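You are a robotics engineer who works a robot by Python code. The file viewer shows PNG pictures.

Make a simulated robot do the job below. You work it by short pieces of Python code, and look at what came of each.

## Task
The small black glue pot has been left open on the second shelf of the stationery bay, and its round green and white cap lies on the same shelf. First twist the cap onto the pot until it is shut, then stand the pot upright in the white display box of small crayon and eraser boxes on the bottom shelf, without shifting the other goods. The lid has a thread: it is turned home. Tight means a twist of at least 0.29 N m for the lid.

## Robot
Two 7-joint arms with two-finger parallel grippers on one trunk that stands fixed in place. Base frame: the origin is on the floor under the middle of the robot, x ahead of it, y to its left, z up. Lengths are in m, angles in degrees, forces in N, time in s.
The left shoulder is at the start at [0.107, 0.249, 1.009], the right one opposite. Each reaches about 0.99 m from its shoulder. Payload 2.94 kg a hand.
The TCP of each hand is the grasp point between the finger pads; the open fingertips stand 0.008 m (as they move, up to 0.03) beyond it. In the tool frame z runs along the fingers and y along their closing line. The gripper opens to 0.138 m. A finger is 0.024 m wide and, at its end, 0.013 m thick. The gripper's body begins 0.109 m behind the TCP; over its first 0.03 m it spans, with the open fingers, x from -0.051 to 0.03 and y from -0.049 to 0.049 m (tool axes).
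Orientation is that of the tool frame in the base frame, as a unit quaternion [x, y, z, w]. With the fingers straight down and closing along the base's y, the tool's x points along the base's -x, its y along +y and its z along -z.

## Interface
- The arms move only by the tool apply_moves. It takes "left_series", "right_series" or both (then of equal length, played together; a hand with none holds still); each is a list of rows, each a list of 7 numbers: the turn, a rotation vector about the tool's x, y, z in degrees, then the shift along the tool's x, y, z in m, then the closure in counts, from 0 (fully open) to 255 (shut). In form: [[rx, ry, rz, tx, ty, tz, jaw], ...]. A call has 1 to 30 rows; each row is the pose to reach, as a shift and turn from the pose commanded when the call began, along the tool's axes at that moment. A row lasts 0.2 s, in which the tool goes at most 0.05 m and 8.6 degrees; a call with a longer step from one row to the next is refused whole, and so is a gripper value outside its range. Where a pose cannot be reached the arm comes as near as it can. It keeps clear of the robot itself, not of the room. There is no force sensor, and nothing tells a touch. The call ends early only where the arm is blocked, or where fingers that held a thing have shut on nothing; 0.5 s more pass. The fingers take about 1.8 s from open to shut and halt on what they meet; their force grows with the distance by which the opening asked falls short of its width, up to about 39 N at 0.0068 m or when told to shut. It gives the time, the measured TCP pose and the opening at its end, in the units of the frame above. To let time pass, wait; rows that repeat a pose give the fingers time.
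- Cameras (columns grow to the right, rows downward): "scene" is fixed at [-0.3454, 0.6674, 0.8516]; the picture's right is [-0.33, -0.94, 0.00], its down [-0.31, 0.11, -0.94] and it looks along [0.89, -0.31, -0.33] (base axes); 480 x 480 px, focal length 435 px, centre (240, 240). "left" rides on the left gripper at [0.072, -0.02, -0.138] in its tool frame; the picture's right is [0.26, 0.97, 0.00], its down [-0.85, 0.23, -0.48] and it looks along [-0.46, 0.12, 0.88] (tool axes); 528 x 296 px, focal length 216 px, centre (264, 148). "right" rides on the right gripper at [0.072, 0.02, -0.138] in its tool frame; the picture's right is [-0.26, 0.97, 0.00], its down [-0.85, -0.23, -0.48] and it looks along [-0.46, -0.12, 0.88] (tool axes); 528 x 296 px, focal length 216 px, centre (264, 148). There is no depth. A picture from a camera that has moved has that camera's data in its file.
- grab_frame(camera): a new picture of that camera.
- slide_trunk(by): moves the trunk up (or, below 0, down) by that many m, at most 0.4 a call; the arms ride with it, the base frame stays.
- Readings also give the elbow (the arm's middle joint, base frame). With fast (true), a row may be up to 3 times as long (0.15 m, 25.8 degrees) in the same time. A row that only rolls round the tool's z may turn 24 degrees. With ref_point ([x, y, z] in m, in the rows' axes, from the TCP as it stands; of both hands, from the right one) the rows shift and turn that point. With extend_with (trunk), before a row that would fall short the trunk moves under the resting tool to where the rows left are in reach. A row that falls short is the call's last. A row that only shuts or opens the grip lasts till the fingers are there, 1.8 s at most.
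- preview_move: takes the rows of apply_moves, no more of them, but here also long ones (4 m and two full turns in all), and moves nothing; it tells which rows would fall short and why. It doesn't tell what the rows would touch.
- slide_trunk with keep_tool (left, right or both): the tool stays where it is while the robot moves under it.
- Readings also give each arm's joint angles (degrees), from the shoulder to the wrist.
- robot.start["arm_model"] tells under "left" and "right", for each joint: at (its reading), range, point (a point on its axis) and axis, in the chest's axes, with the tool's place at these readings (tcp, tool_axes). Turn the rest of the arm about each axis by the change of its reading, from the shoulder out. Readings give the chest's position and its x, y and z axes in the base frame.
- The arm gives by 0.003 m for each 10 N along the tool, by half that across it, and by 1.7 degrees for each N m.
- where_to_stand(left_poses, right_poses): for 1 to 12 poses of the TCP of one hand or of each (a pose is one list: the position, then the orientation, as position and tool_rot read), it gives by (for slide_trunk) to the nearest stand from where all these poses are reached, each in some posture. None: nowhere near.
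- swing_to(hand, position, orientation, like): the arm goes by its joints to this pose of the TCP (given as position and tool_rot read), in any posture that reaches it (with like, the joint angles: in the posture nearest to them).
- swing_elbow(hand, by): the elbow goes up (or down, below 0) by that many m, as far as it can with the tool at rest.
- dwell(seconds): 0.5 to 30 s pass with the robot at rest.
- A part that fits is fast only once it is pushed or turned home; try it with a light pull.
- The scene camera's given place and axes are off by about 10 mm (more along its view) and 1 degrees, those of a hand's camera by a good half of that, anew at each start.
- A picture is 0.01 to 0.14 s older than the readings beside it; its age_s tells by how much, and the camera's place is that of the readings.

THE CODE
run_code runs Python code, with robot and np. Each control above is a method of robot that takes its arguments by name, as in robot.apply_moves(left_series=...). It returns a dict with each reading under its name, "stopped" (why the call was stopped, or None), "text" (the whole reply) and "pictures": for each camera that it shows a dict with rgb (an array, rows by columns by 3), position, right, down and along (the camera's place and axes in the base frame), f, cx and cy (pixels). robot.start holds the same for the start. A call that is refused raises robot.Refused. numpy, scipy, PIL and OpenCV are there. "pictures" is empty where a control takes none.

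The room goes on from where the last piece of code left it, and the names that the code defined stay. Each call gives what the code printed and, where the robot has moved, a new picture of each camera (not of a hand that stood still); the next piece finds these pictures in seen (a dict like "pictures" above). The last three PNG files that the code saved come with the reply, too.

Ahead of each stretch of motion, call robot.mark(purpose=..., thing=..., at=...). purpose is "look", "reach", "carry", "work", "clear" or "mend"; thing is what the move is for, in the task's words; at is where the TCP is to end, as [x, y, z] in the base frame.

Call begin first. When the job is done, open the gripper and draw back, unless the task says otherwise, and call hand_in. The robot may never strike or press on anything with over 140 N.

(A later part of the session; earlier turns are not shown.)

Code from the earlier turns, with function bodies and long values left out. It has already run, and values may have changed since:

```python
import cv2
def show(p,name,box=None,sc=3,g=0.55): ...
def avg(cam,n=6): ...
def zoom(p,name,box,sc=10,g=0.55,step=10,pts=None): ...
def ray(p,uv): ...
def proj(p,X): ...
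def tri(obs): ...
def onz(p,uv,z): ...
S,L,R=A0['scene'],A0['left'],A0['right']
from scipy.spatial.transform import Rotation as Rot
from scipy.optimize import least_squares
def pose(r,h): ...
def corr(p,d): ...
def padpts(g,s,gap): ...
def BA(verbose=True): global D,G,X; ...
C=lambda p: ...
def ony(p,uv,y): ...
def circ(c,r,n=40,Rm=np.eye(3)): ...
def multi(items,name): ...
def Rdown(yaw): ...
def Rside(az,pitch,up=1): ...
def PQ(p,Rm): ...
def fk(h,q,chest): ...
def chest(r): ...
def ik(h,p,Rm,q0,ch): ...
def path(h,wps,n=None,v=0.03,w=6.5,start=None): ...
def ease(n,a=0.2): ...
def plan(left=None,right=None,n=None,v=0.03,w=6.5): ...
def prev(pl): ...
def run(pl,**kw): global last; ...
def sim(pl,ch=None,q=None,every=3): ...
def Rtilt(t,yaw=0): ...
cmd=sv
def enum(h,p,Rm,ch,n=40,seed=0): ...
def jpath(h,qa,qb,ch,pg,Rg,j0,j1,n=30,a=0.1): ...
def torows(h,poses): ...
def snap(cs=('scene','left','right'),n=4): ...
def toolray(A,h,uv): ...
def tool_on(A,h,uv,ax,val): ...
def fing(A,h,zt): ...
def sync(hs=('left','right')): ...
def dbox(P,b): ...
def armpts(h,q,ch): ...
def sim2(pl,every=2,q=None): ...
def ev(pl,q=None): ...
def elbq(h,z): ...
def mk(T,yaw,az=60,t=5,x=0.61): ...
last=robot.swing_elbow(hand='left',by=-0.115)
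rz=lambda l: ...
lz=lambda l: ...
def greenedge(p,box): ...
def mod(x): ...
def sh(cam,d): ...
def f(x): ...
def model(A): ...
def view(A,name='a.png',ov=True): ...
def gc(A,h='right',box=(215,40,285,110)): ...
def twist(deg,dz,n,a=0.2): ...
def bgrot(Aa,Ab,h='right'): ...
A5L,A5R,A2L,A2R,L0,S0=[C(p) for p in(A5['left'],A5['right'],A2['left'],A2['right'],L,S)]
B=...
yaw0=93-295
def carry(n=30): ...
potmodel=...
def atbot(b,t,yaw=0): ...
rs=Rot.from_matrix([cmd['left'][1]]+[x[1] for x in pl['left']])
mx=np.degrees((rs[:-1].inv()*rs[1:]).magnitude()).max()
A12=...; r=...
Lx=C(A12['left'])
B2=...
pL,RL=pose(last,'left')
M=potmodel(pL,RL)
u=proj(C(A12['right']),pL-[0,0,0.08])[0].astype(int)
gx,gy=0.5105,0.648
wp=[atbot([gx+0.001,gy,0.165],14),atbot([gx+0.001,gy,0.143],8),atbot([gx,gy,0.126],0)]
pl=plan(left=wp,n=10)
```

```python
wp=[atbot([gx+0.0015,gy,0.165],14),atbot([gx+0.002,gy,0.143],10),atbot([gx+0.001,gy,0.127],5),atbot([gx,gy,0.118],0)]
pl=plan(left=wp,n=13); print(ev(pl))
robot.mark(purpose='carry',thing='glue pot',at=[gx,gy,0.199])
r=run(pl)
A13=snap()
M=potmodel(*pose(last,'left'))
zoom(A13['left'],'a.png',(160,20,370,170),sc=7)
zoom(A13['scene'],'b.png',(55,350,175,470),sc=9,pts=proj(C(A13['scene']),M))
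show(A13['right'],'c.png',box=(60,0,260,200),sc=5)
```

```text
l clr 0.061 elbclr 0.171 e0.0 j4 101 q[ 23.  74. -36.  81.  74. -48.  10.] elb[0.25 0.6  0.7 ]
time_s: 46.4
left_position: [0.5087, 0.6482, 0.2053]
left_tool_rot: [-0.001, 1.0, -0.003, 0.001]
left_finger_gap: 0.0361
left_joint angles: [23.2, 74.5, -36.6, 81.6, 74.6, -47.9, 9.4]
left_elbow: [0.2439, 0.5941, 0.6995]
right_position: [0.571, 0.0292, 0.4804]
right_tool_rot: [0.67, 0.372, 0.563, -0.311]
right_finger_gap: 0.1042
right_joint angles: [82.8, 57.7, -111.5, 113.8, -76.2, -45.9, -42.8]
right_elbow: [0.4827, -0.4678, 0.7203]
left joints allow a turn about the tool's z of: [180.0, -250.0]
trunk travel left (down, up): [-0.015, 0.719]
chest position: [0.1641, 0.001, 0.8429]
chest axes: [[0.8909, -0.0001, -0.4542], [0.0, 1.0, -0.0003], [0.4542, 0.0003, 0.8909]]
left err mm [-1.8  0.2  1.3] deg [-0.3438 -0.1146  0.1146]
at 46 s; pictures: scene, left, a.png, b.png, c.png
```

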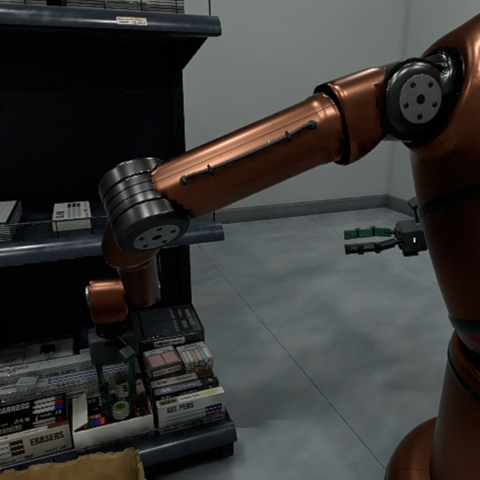

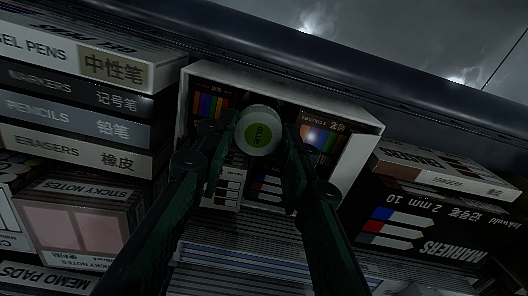

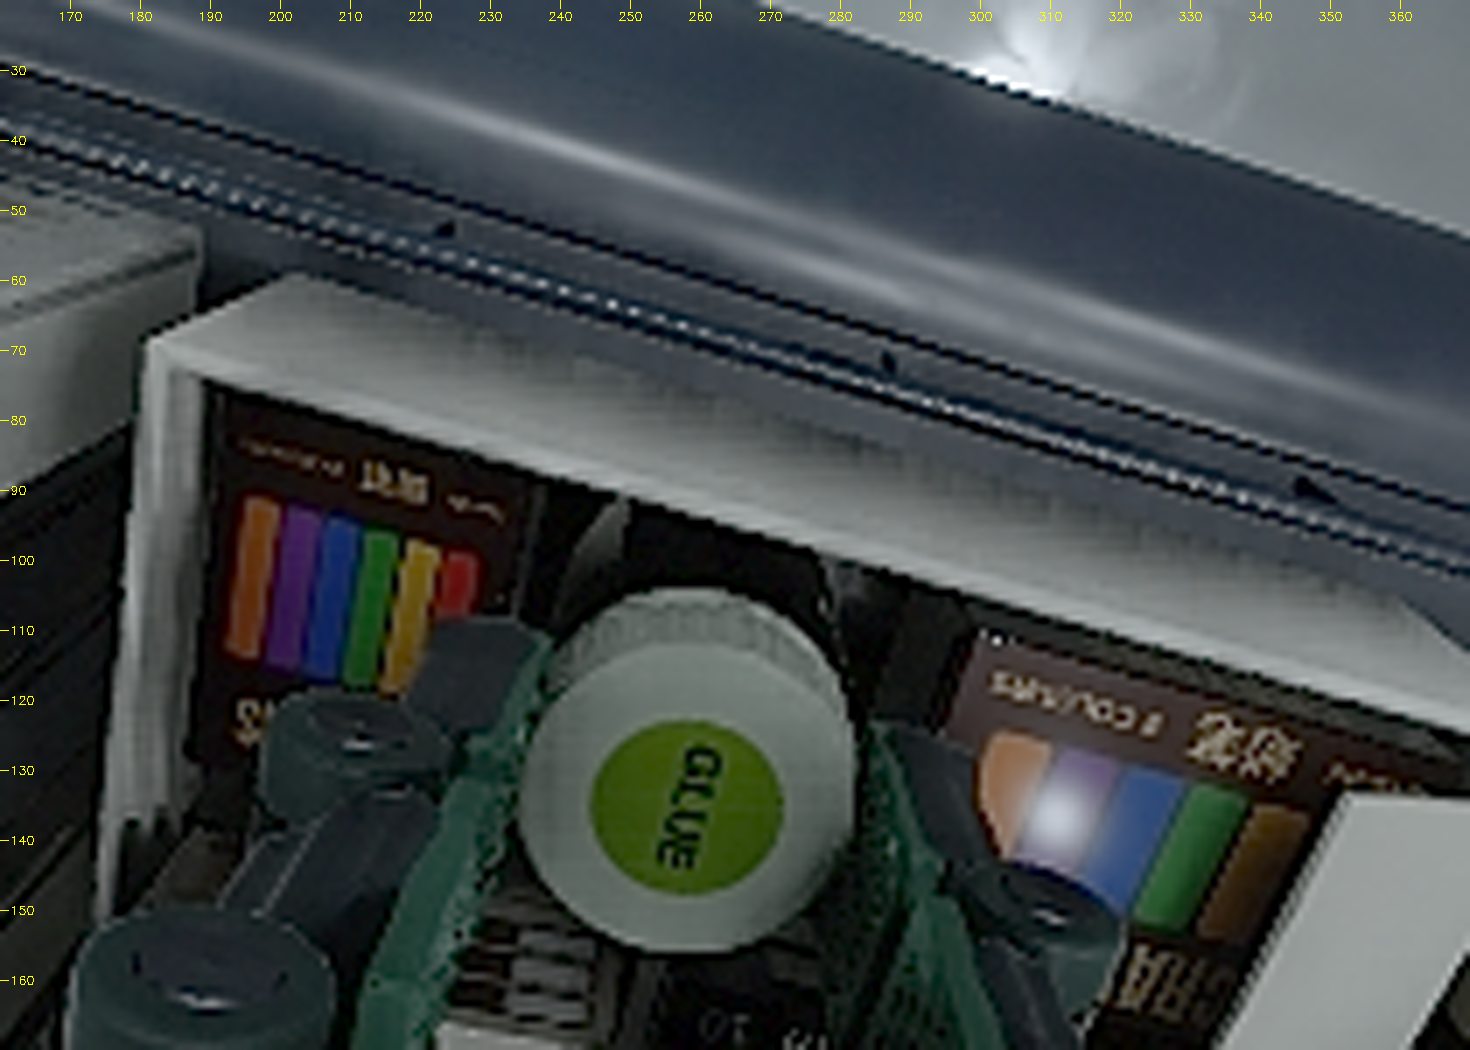

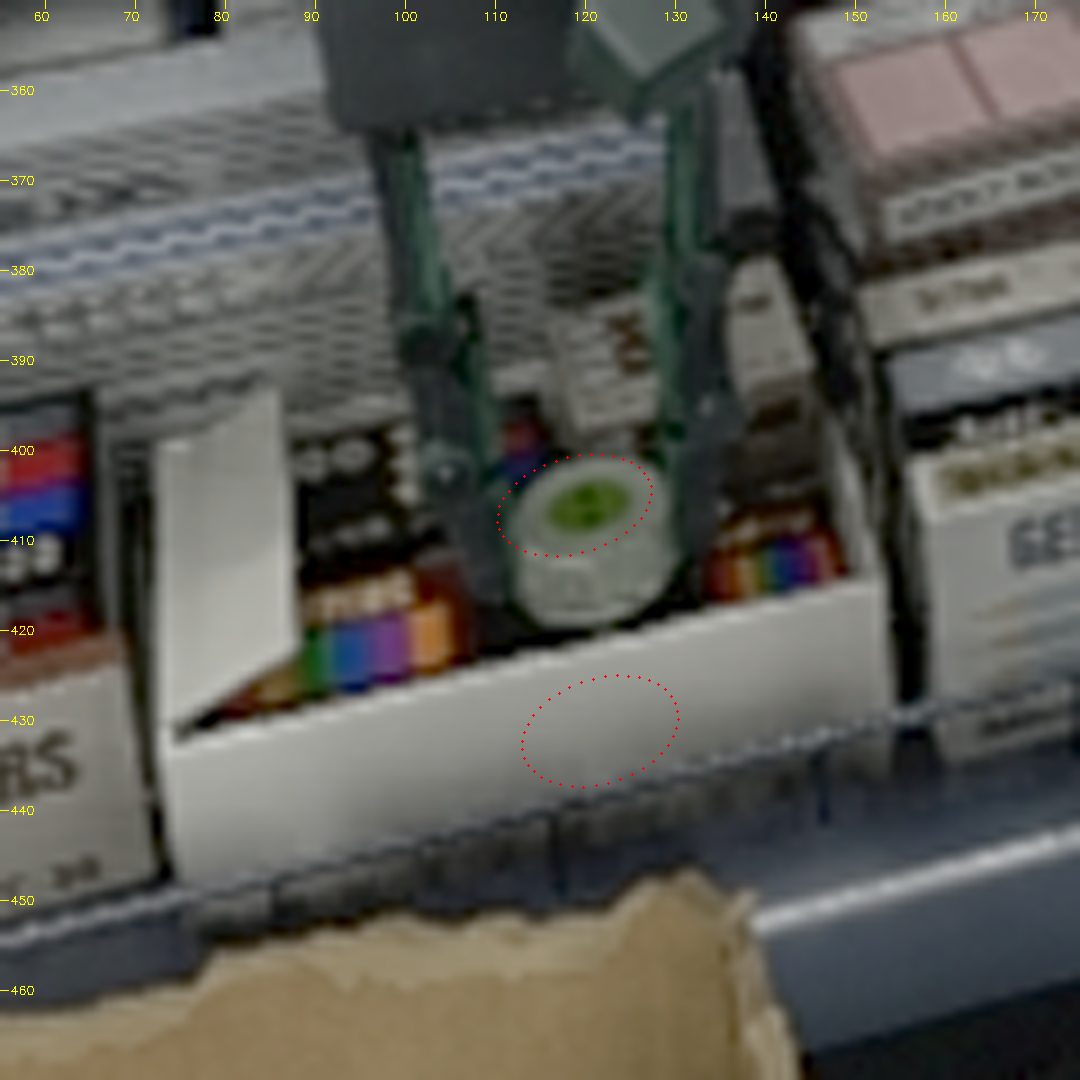

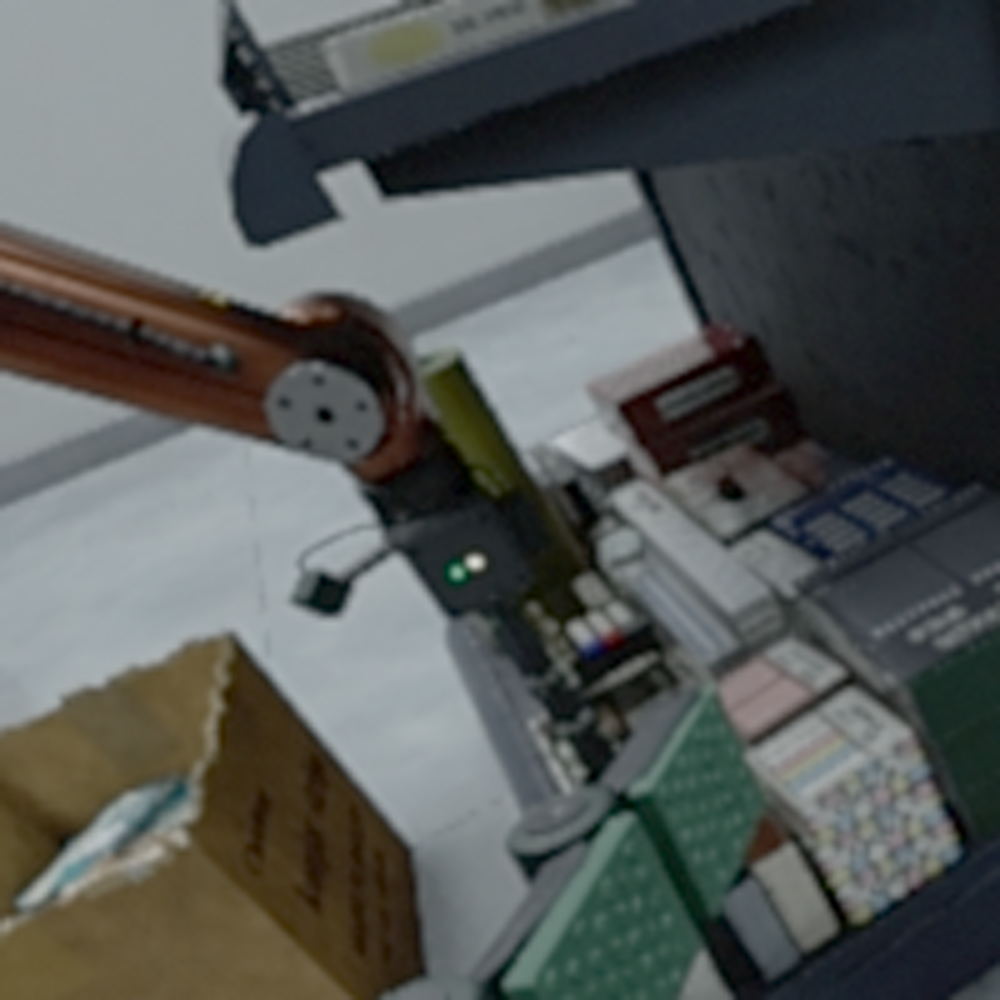

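```python
Ly=C(A13['left'])
for k,a,b in[('fr',(204.3,53.3),(180.7,68.3)),('p1',(235.3,28),(224,51.3)),('p2',(286,44),(287,70)),('p3',(334.3,59),(345,88))]: print(k,*tri([(Lx,a),(Ly,b)]))
print('box bottom',onz(Ly,(202.7,58.7),0.11),onz(Ly,(202.7,58.7),0.105))
tg=cmd['left'][0]+[0.001,0,-0.007]
r=run(plan(left=[(tg,cmd['left'][1],255)],n=4))
A14=snap()
def camshift(Aa,Ab,z=0.18):
    g=lambda A:(255*(np.asarray(A['left']['rgb']).mean(2)/255)**0.6).astype(np.uint8)
    a,b=g(Aa),g(Ab); m=np.zeros_like(a); m[40:250,5:150]=255; m[160:260,360:500]=255
    p0=cv2.goodFeaturesToTrack(a,200,0.03,5,mask=m); p1,st,_=cv2.calcOpticalFlowPyrLK(a,b,p0,None,winSize=(15,15))
    c=C(Aa['left']); k=st[:,0]==1; W=np.array([onz(c,u,z) for u in p0[k,0]])
    s=least_squares(lambda d:(proj(corr(c,d),W)-p1[k,0]).ravel(),np.zeros(6),loss='soft_l1',f_scale=0.2)
    c2=corr(c,s.x); p=pose(Aa['r'],'left')[0]
    F=lambda c:np.stack([c['right'],c['down'],c['along']],1)
    return (c2['position']+F(c2)@np.linalg.inv(F(c))@(p-c['position'])-p)*1000
print('moved mm',camshift(A13,A14))
```

```text
fr [0.4786 0.5805 0.1725] [[-0.3, 0.1], [0.5, -0.1]]
p1 [0.4668 0.5995 0.111 ] [[-0.5, 0.0], [0.6, 0.1]]
p2 [0.4664 0.662  0.1129] [[-0.3, -0.1], [0.3, 0.2]]
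p3 [0.4674 0.726  0.1092] [[-0.4, -0.3], [0.5, 0.4]]
box bottom [0.4791 0.5802 0.11  ] [0.48  0.579 0.105]
time_s: 47.6
left_position: [0.51, 0.6477, 0.2029]
left_tool_rot: [0.0, 1.0, -0.002, -0.003]
left_finger_gap: 0.0361
left_joint angles: [24.0, 73.8, -36.9, 80.5, 74.8, -48.5, 8.6]
left_elbow: [0.2478, 0.5954, 0.6963]
right_position: [0.5707, 0.029, 0.4806]
right_tool_rot: [0.669, 0.372, 0.563, -0.312]
right_finger_gap: 0.1042
right_joint angles: [82.8, 57.7, -111.5, 113.7, -76.2, -45.9, -42.8]
right_elbow: [0.4864, -0.4694, 0.7166]
left joints allow a turn about the tool's z of: [180.0, -240.0]
trunk travel left (down, up): [-0.015, 0.719]
chest position: [0.1638, -0.0005, 0.8442]
chest axes: [[0.8913, 0.0004, -0.4534], [-0.0002, 1.0, 0.0006], [0.4534, -0.0005, 0.8913]]
left err mm [-1.5 -0.3  5.9] deg [-0.2292  0.3438  0.    ]
moved mm [ 1.2519  0.3221 -2.3579]
at 48 s; pictures: scene
```

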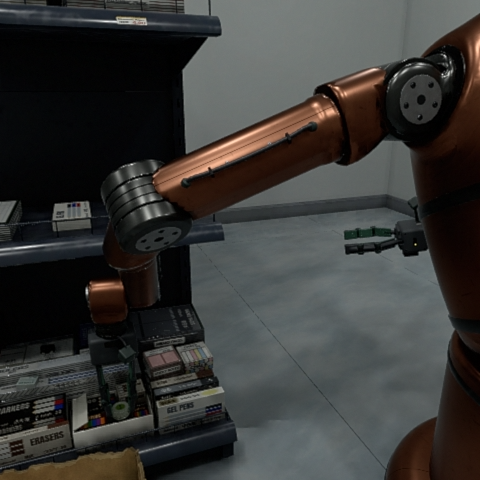

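```python
p0,R0,_=cmd['left']; p1=p0+[0,0,0.004]
robot.mark(purpose='clear',thing='glue pot',at=[0.43,0.648,0.33])
fpath,_=path('left',[(p1+[-0.002,0,0.02],Rtilt(5),158),(p1+[-0.022,0,0.052],Rtilt(14),150),([0.43,0.648,0.33],Rtilt(17),30)],start=[p1,R0,158])
pl={'left':[(p1,R0,255),(p1,R0,158)]+[fpath(s) for s in ease(12)]}
print(ev(pl))
r=run(pl)
A15=snap()
show(A15['left'],'a.png',box=(130,20,400,220),sc=5)
multi([(S,(55,350,235,470),5,None),(A15['scene'],(55,350,235,470),5,None)],'b.png')
```

```text
l clr 0.062 elbclr 0.168 e0.0 j4 109 q[-34.  90.  -0. 109.  53. -17.  35.] elb[0.14 0.62 0.86]
time_s: 51.4
left_position: [0.4269, 0.6468, 0.3301]
left_tool_rot: [-0.003, 0.989, -0.003, 0.147]
left_finger_gap: 0.1214
left_joint angles: [-36.2, 92.4, -0.5, 109.2, 50.5, -14.0, 39.9]
left_elbow: [0.1532, 0.6244, 0.8703]
right_position: [0.5709, 0.0293, 0.4805]
right_tool_rot: [0.67, 0.372, 0.563, -0.311]
right_finger_gap: 0.1042
right_joint angles: [82.8, 57.7, -111.5, 113.8, -76.2, -45.9, -42.8]
right_elbow: [0.4864, -0.4694, 0.7166]
left joints allow a turn about the tool's z of: [330.0, -300.0]
trunk travel left (down, up): [-0.015, 0.719]
chest position: [0.1639, 0.0002, 0.843]
chest axes: [[0.891, -0.0001, -0.4541], [0.0, 1.0, -0.0003], [0.4541, 0.0003, 0.891]]
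left err mm [-3.1 -1.2  0.1] deg [-0.3909  0.0915  0.2892]
at 51 s; pictures: scene, left, a.png, b.png
```

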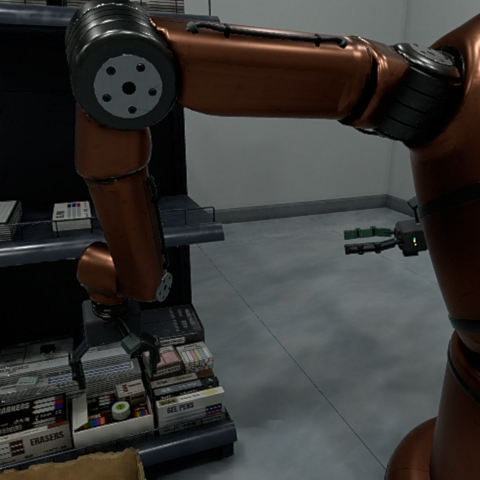

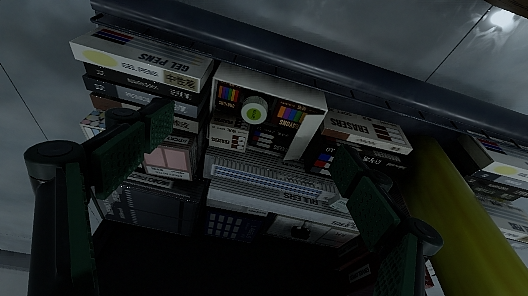

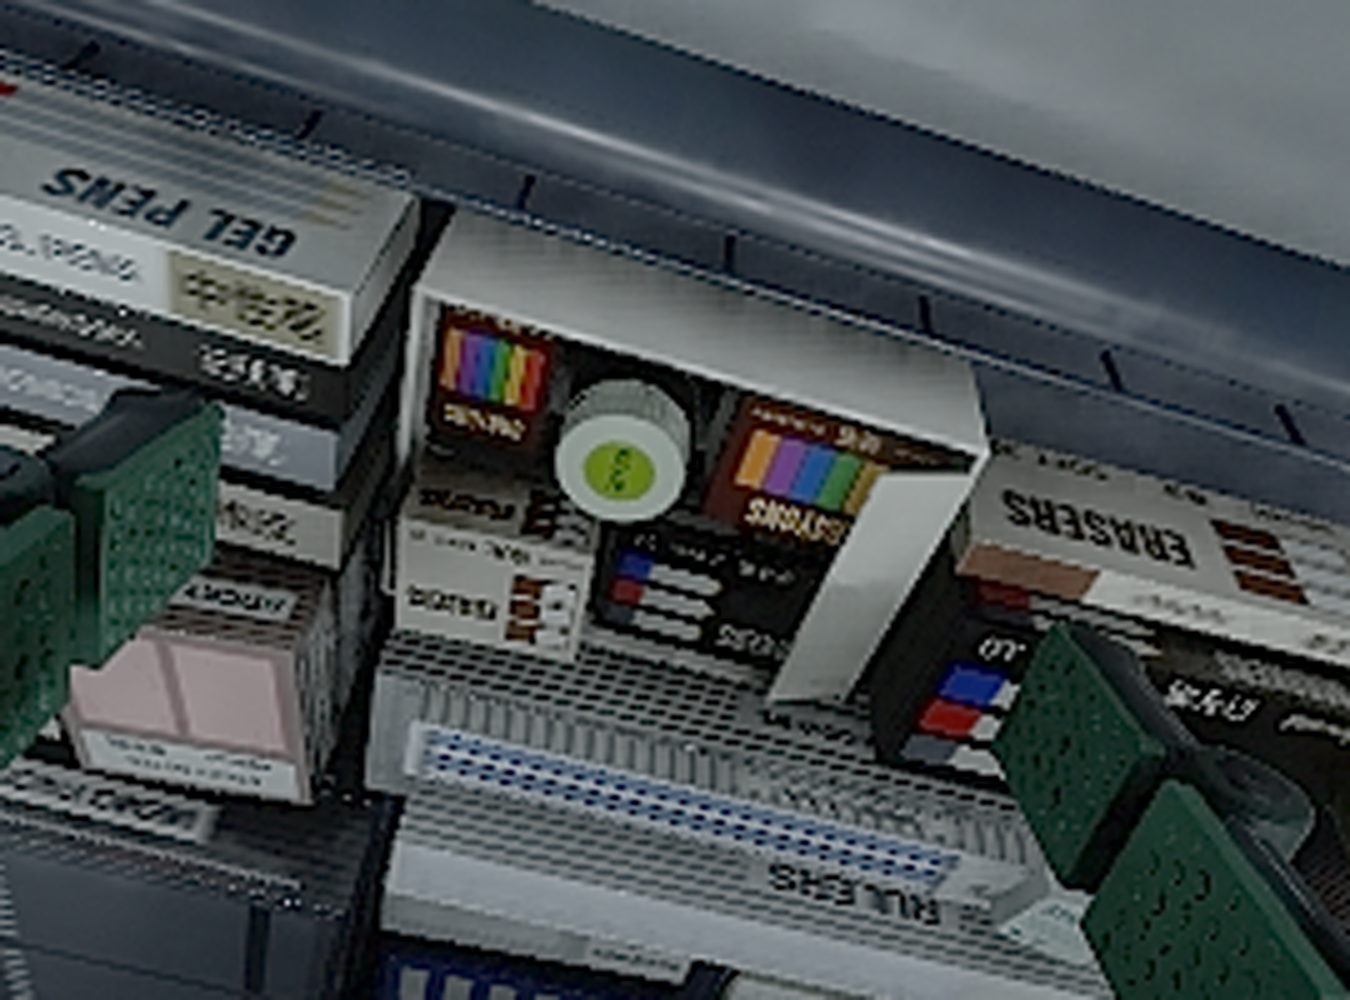

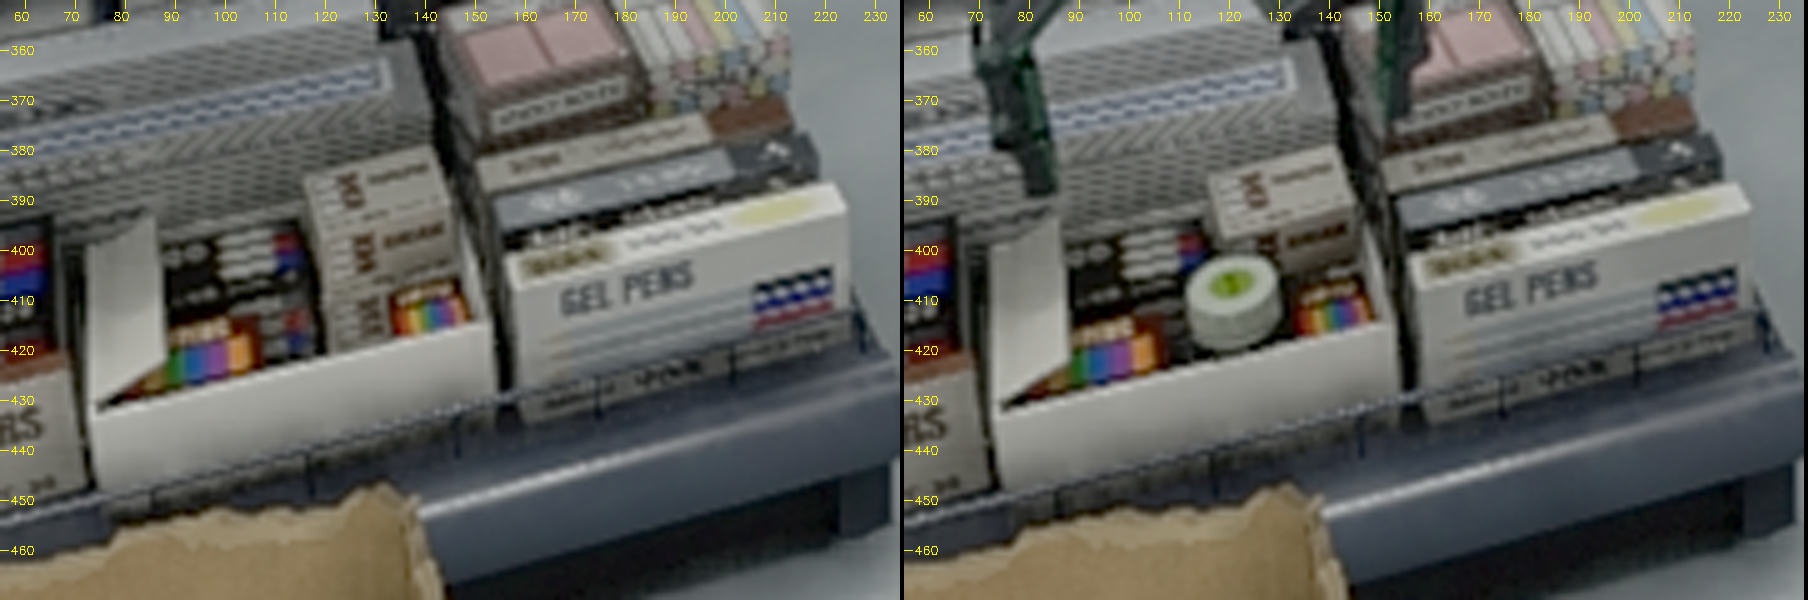

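Request:
hand_in()

```text
Handed in.
```

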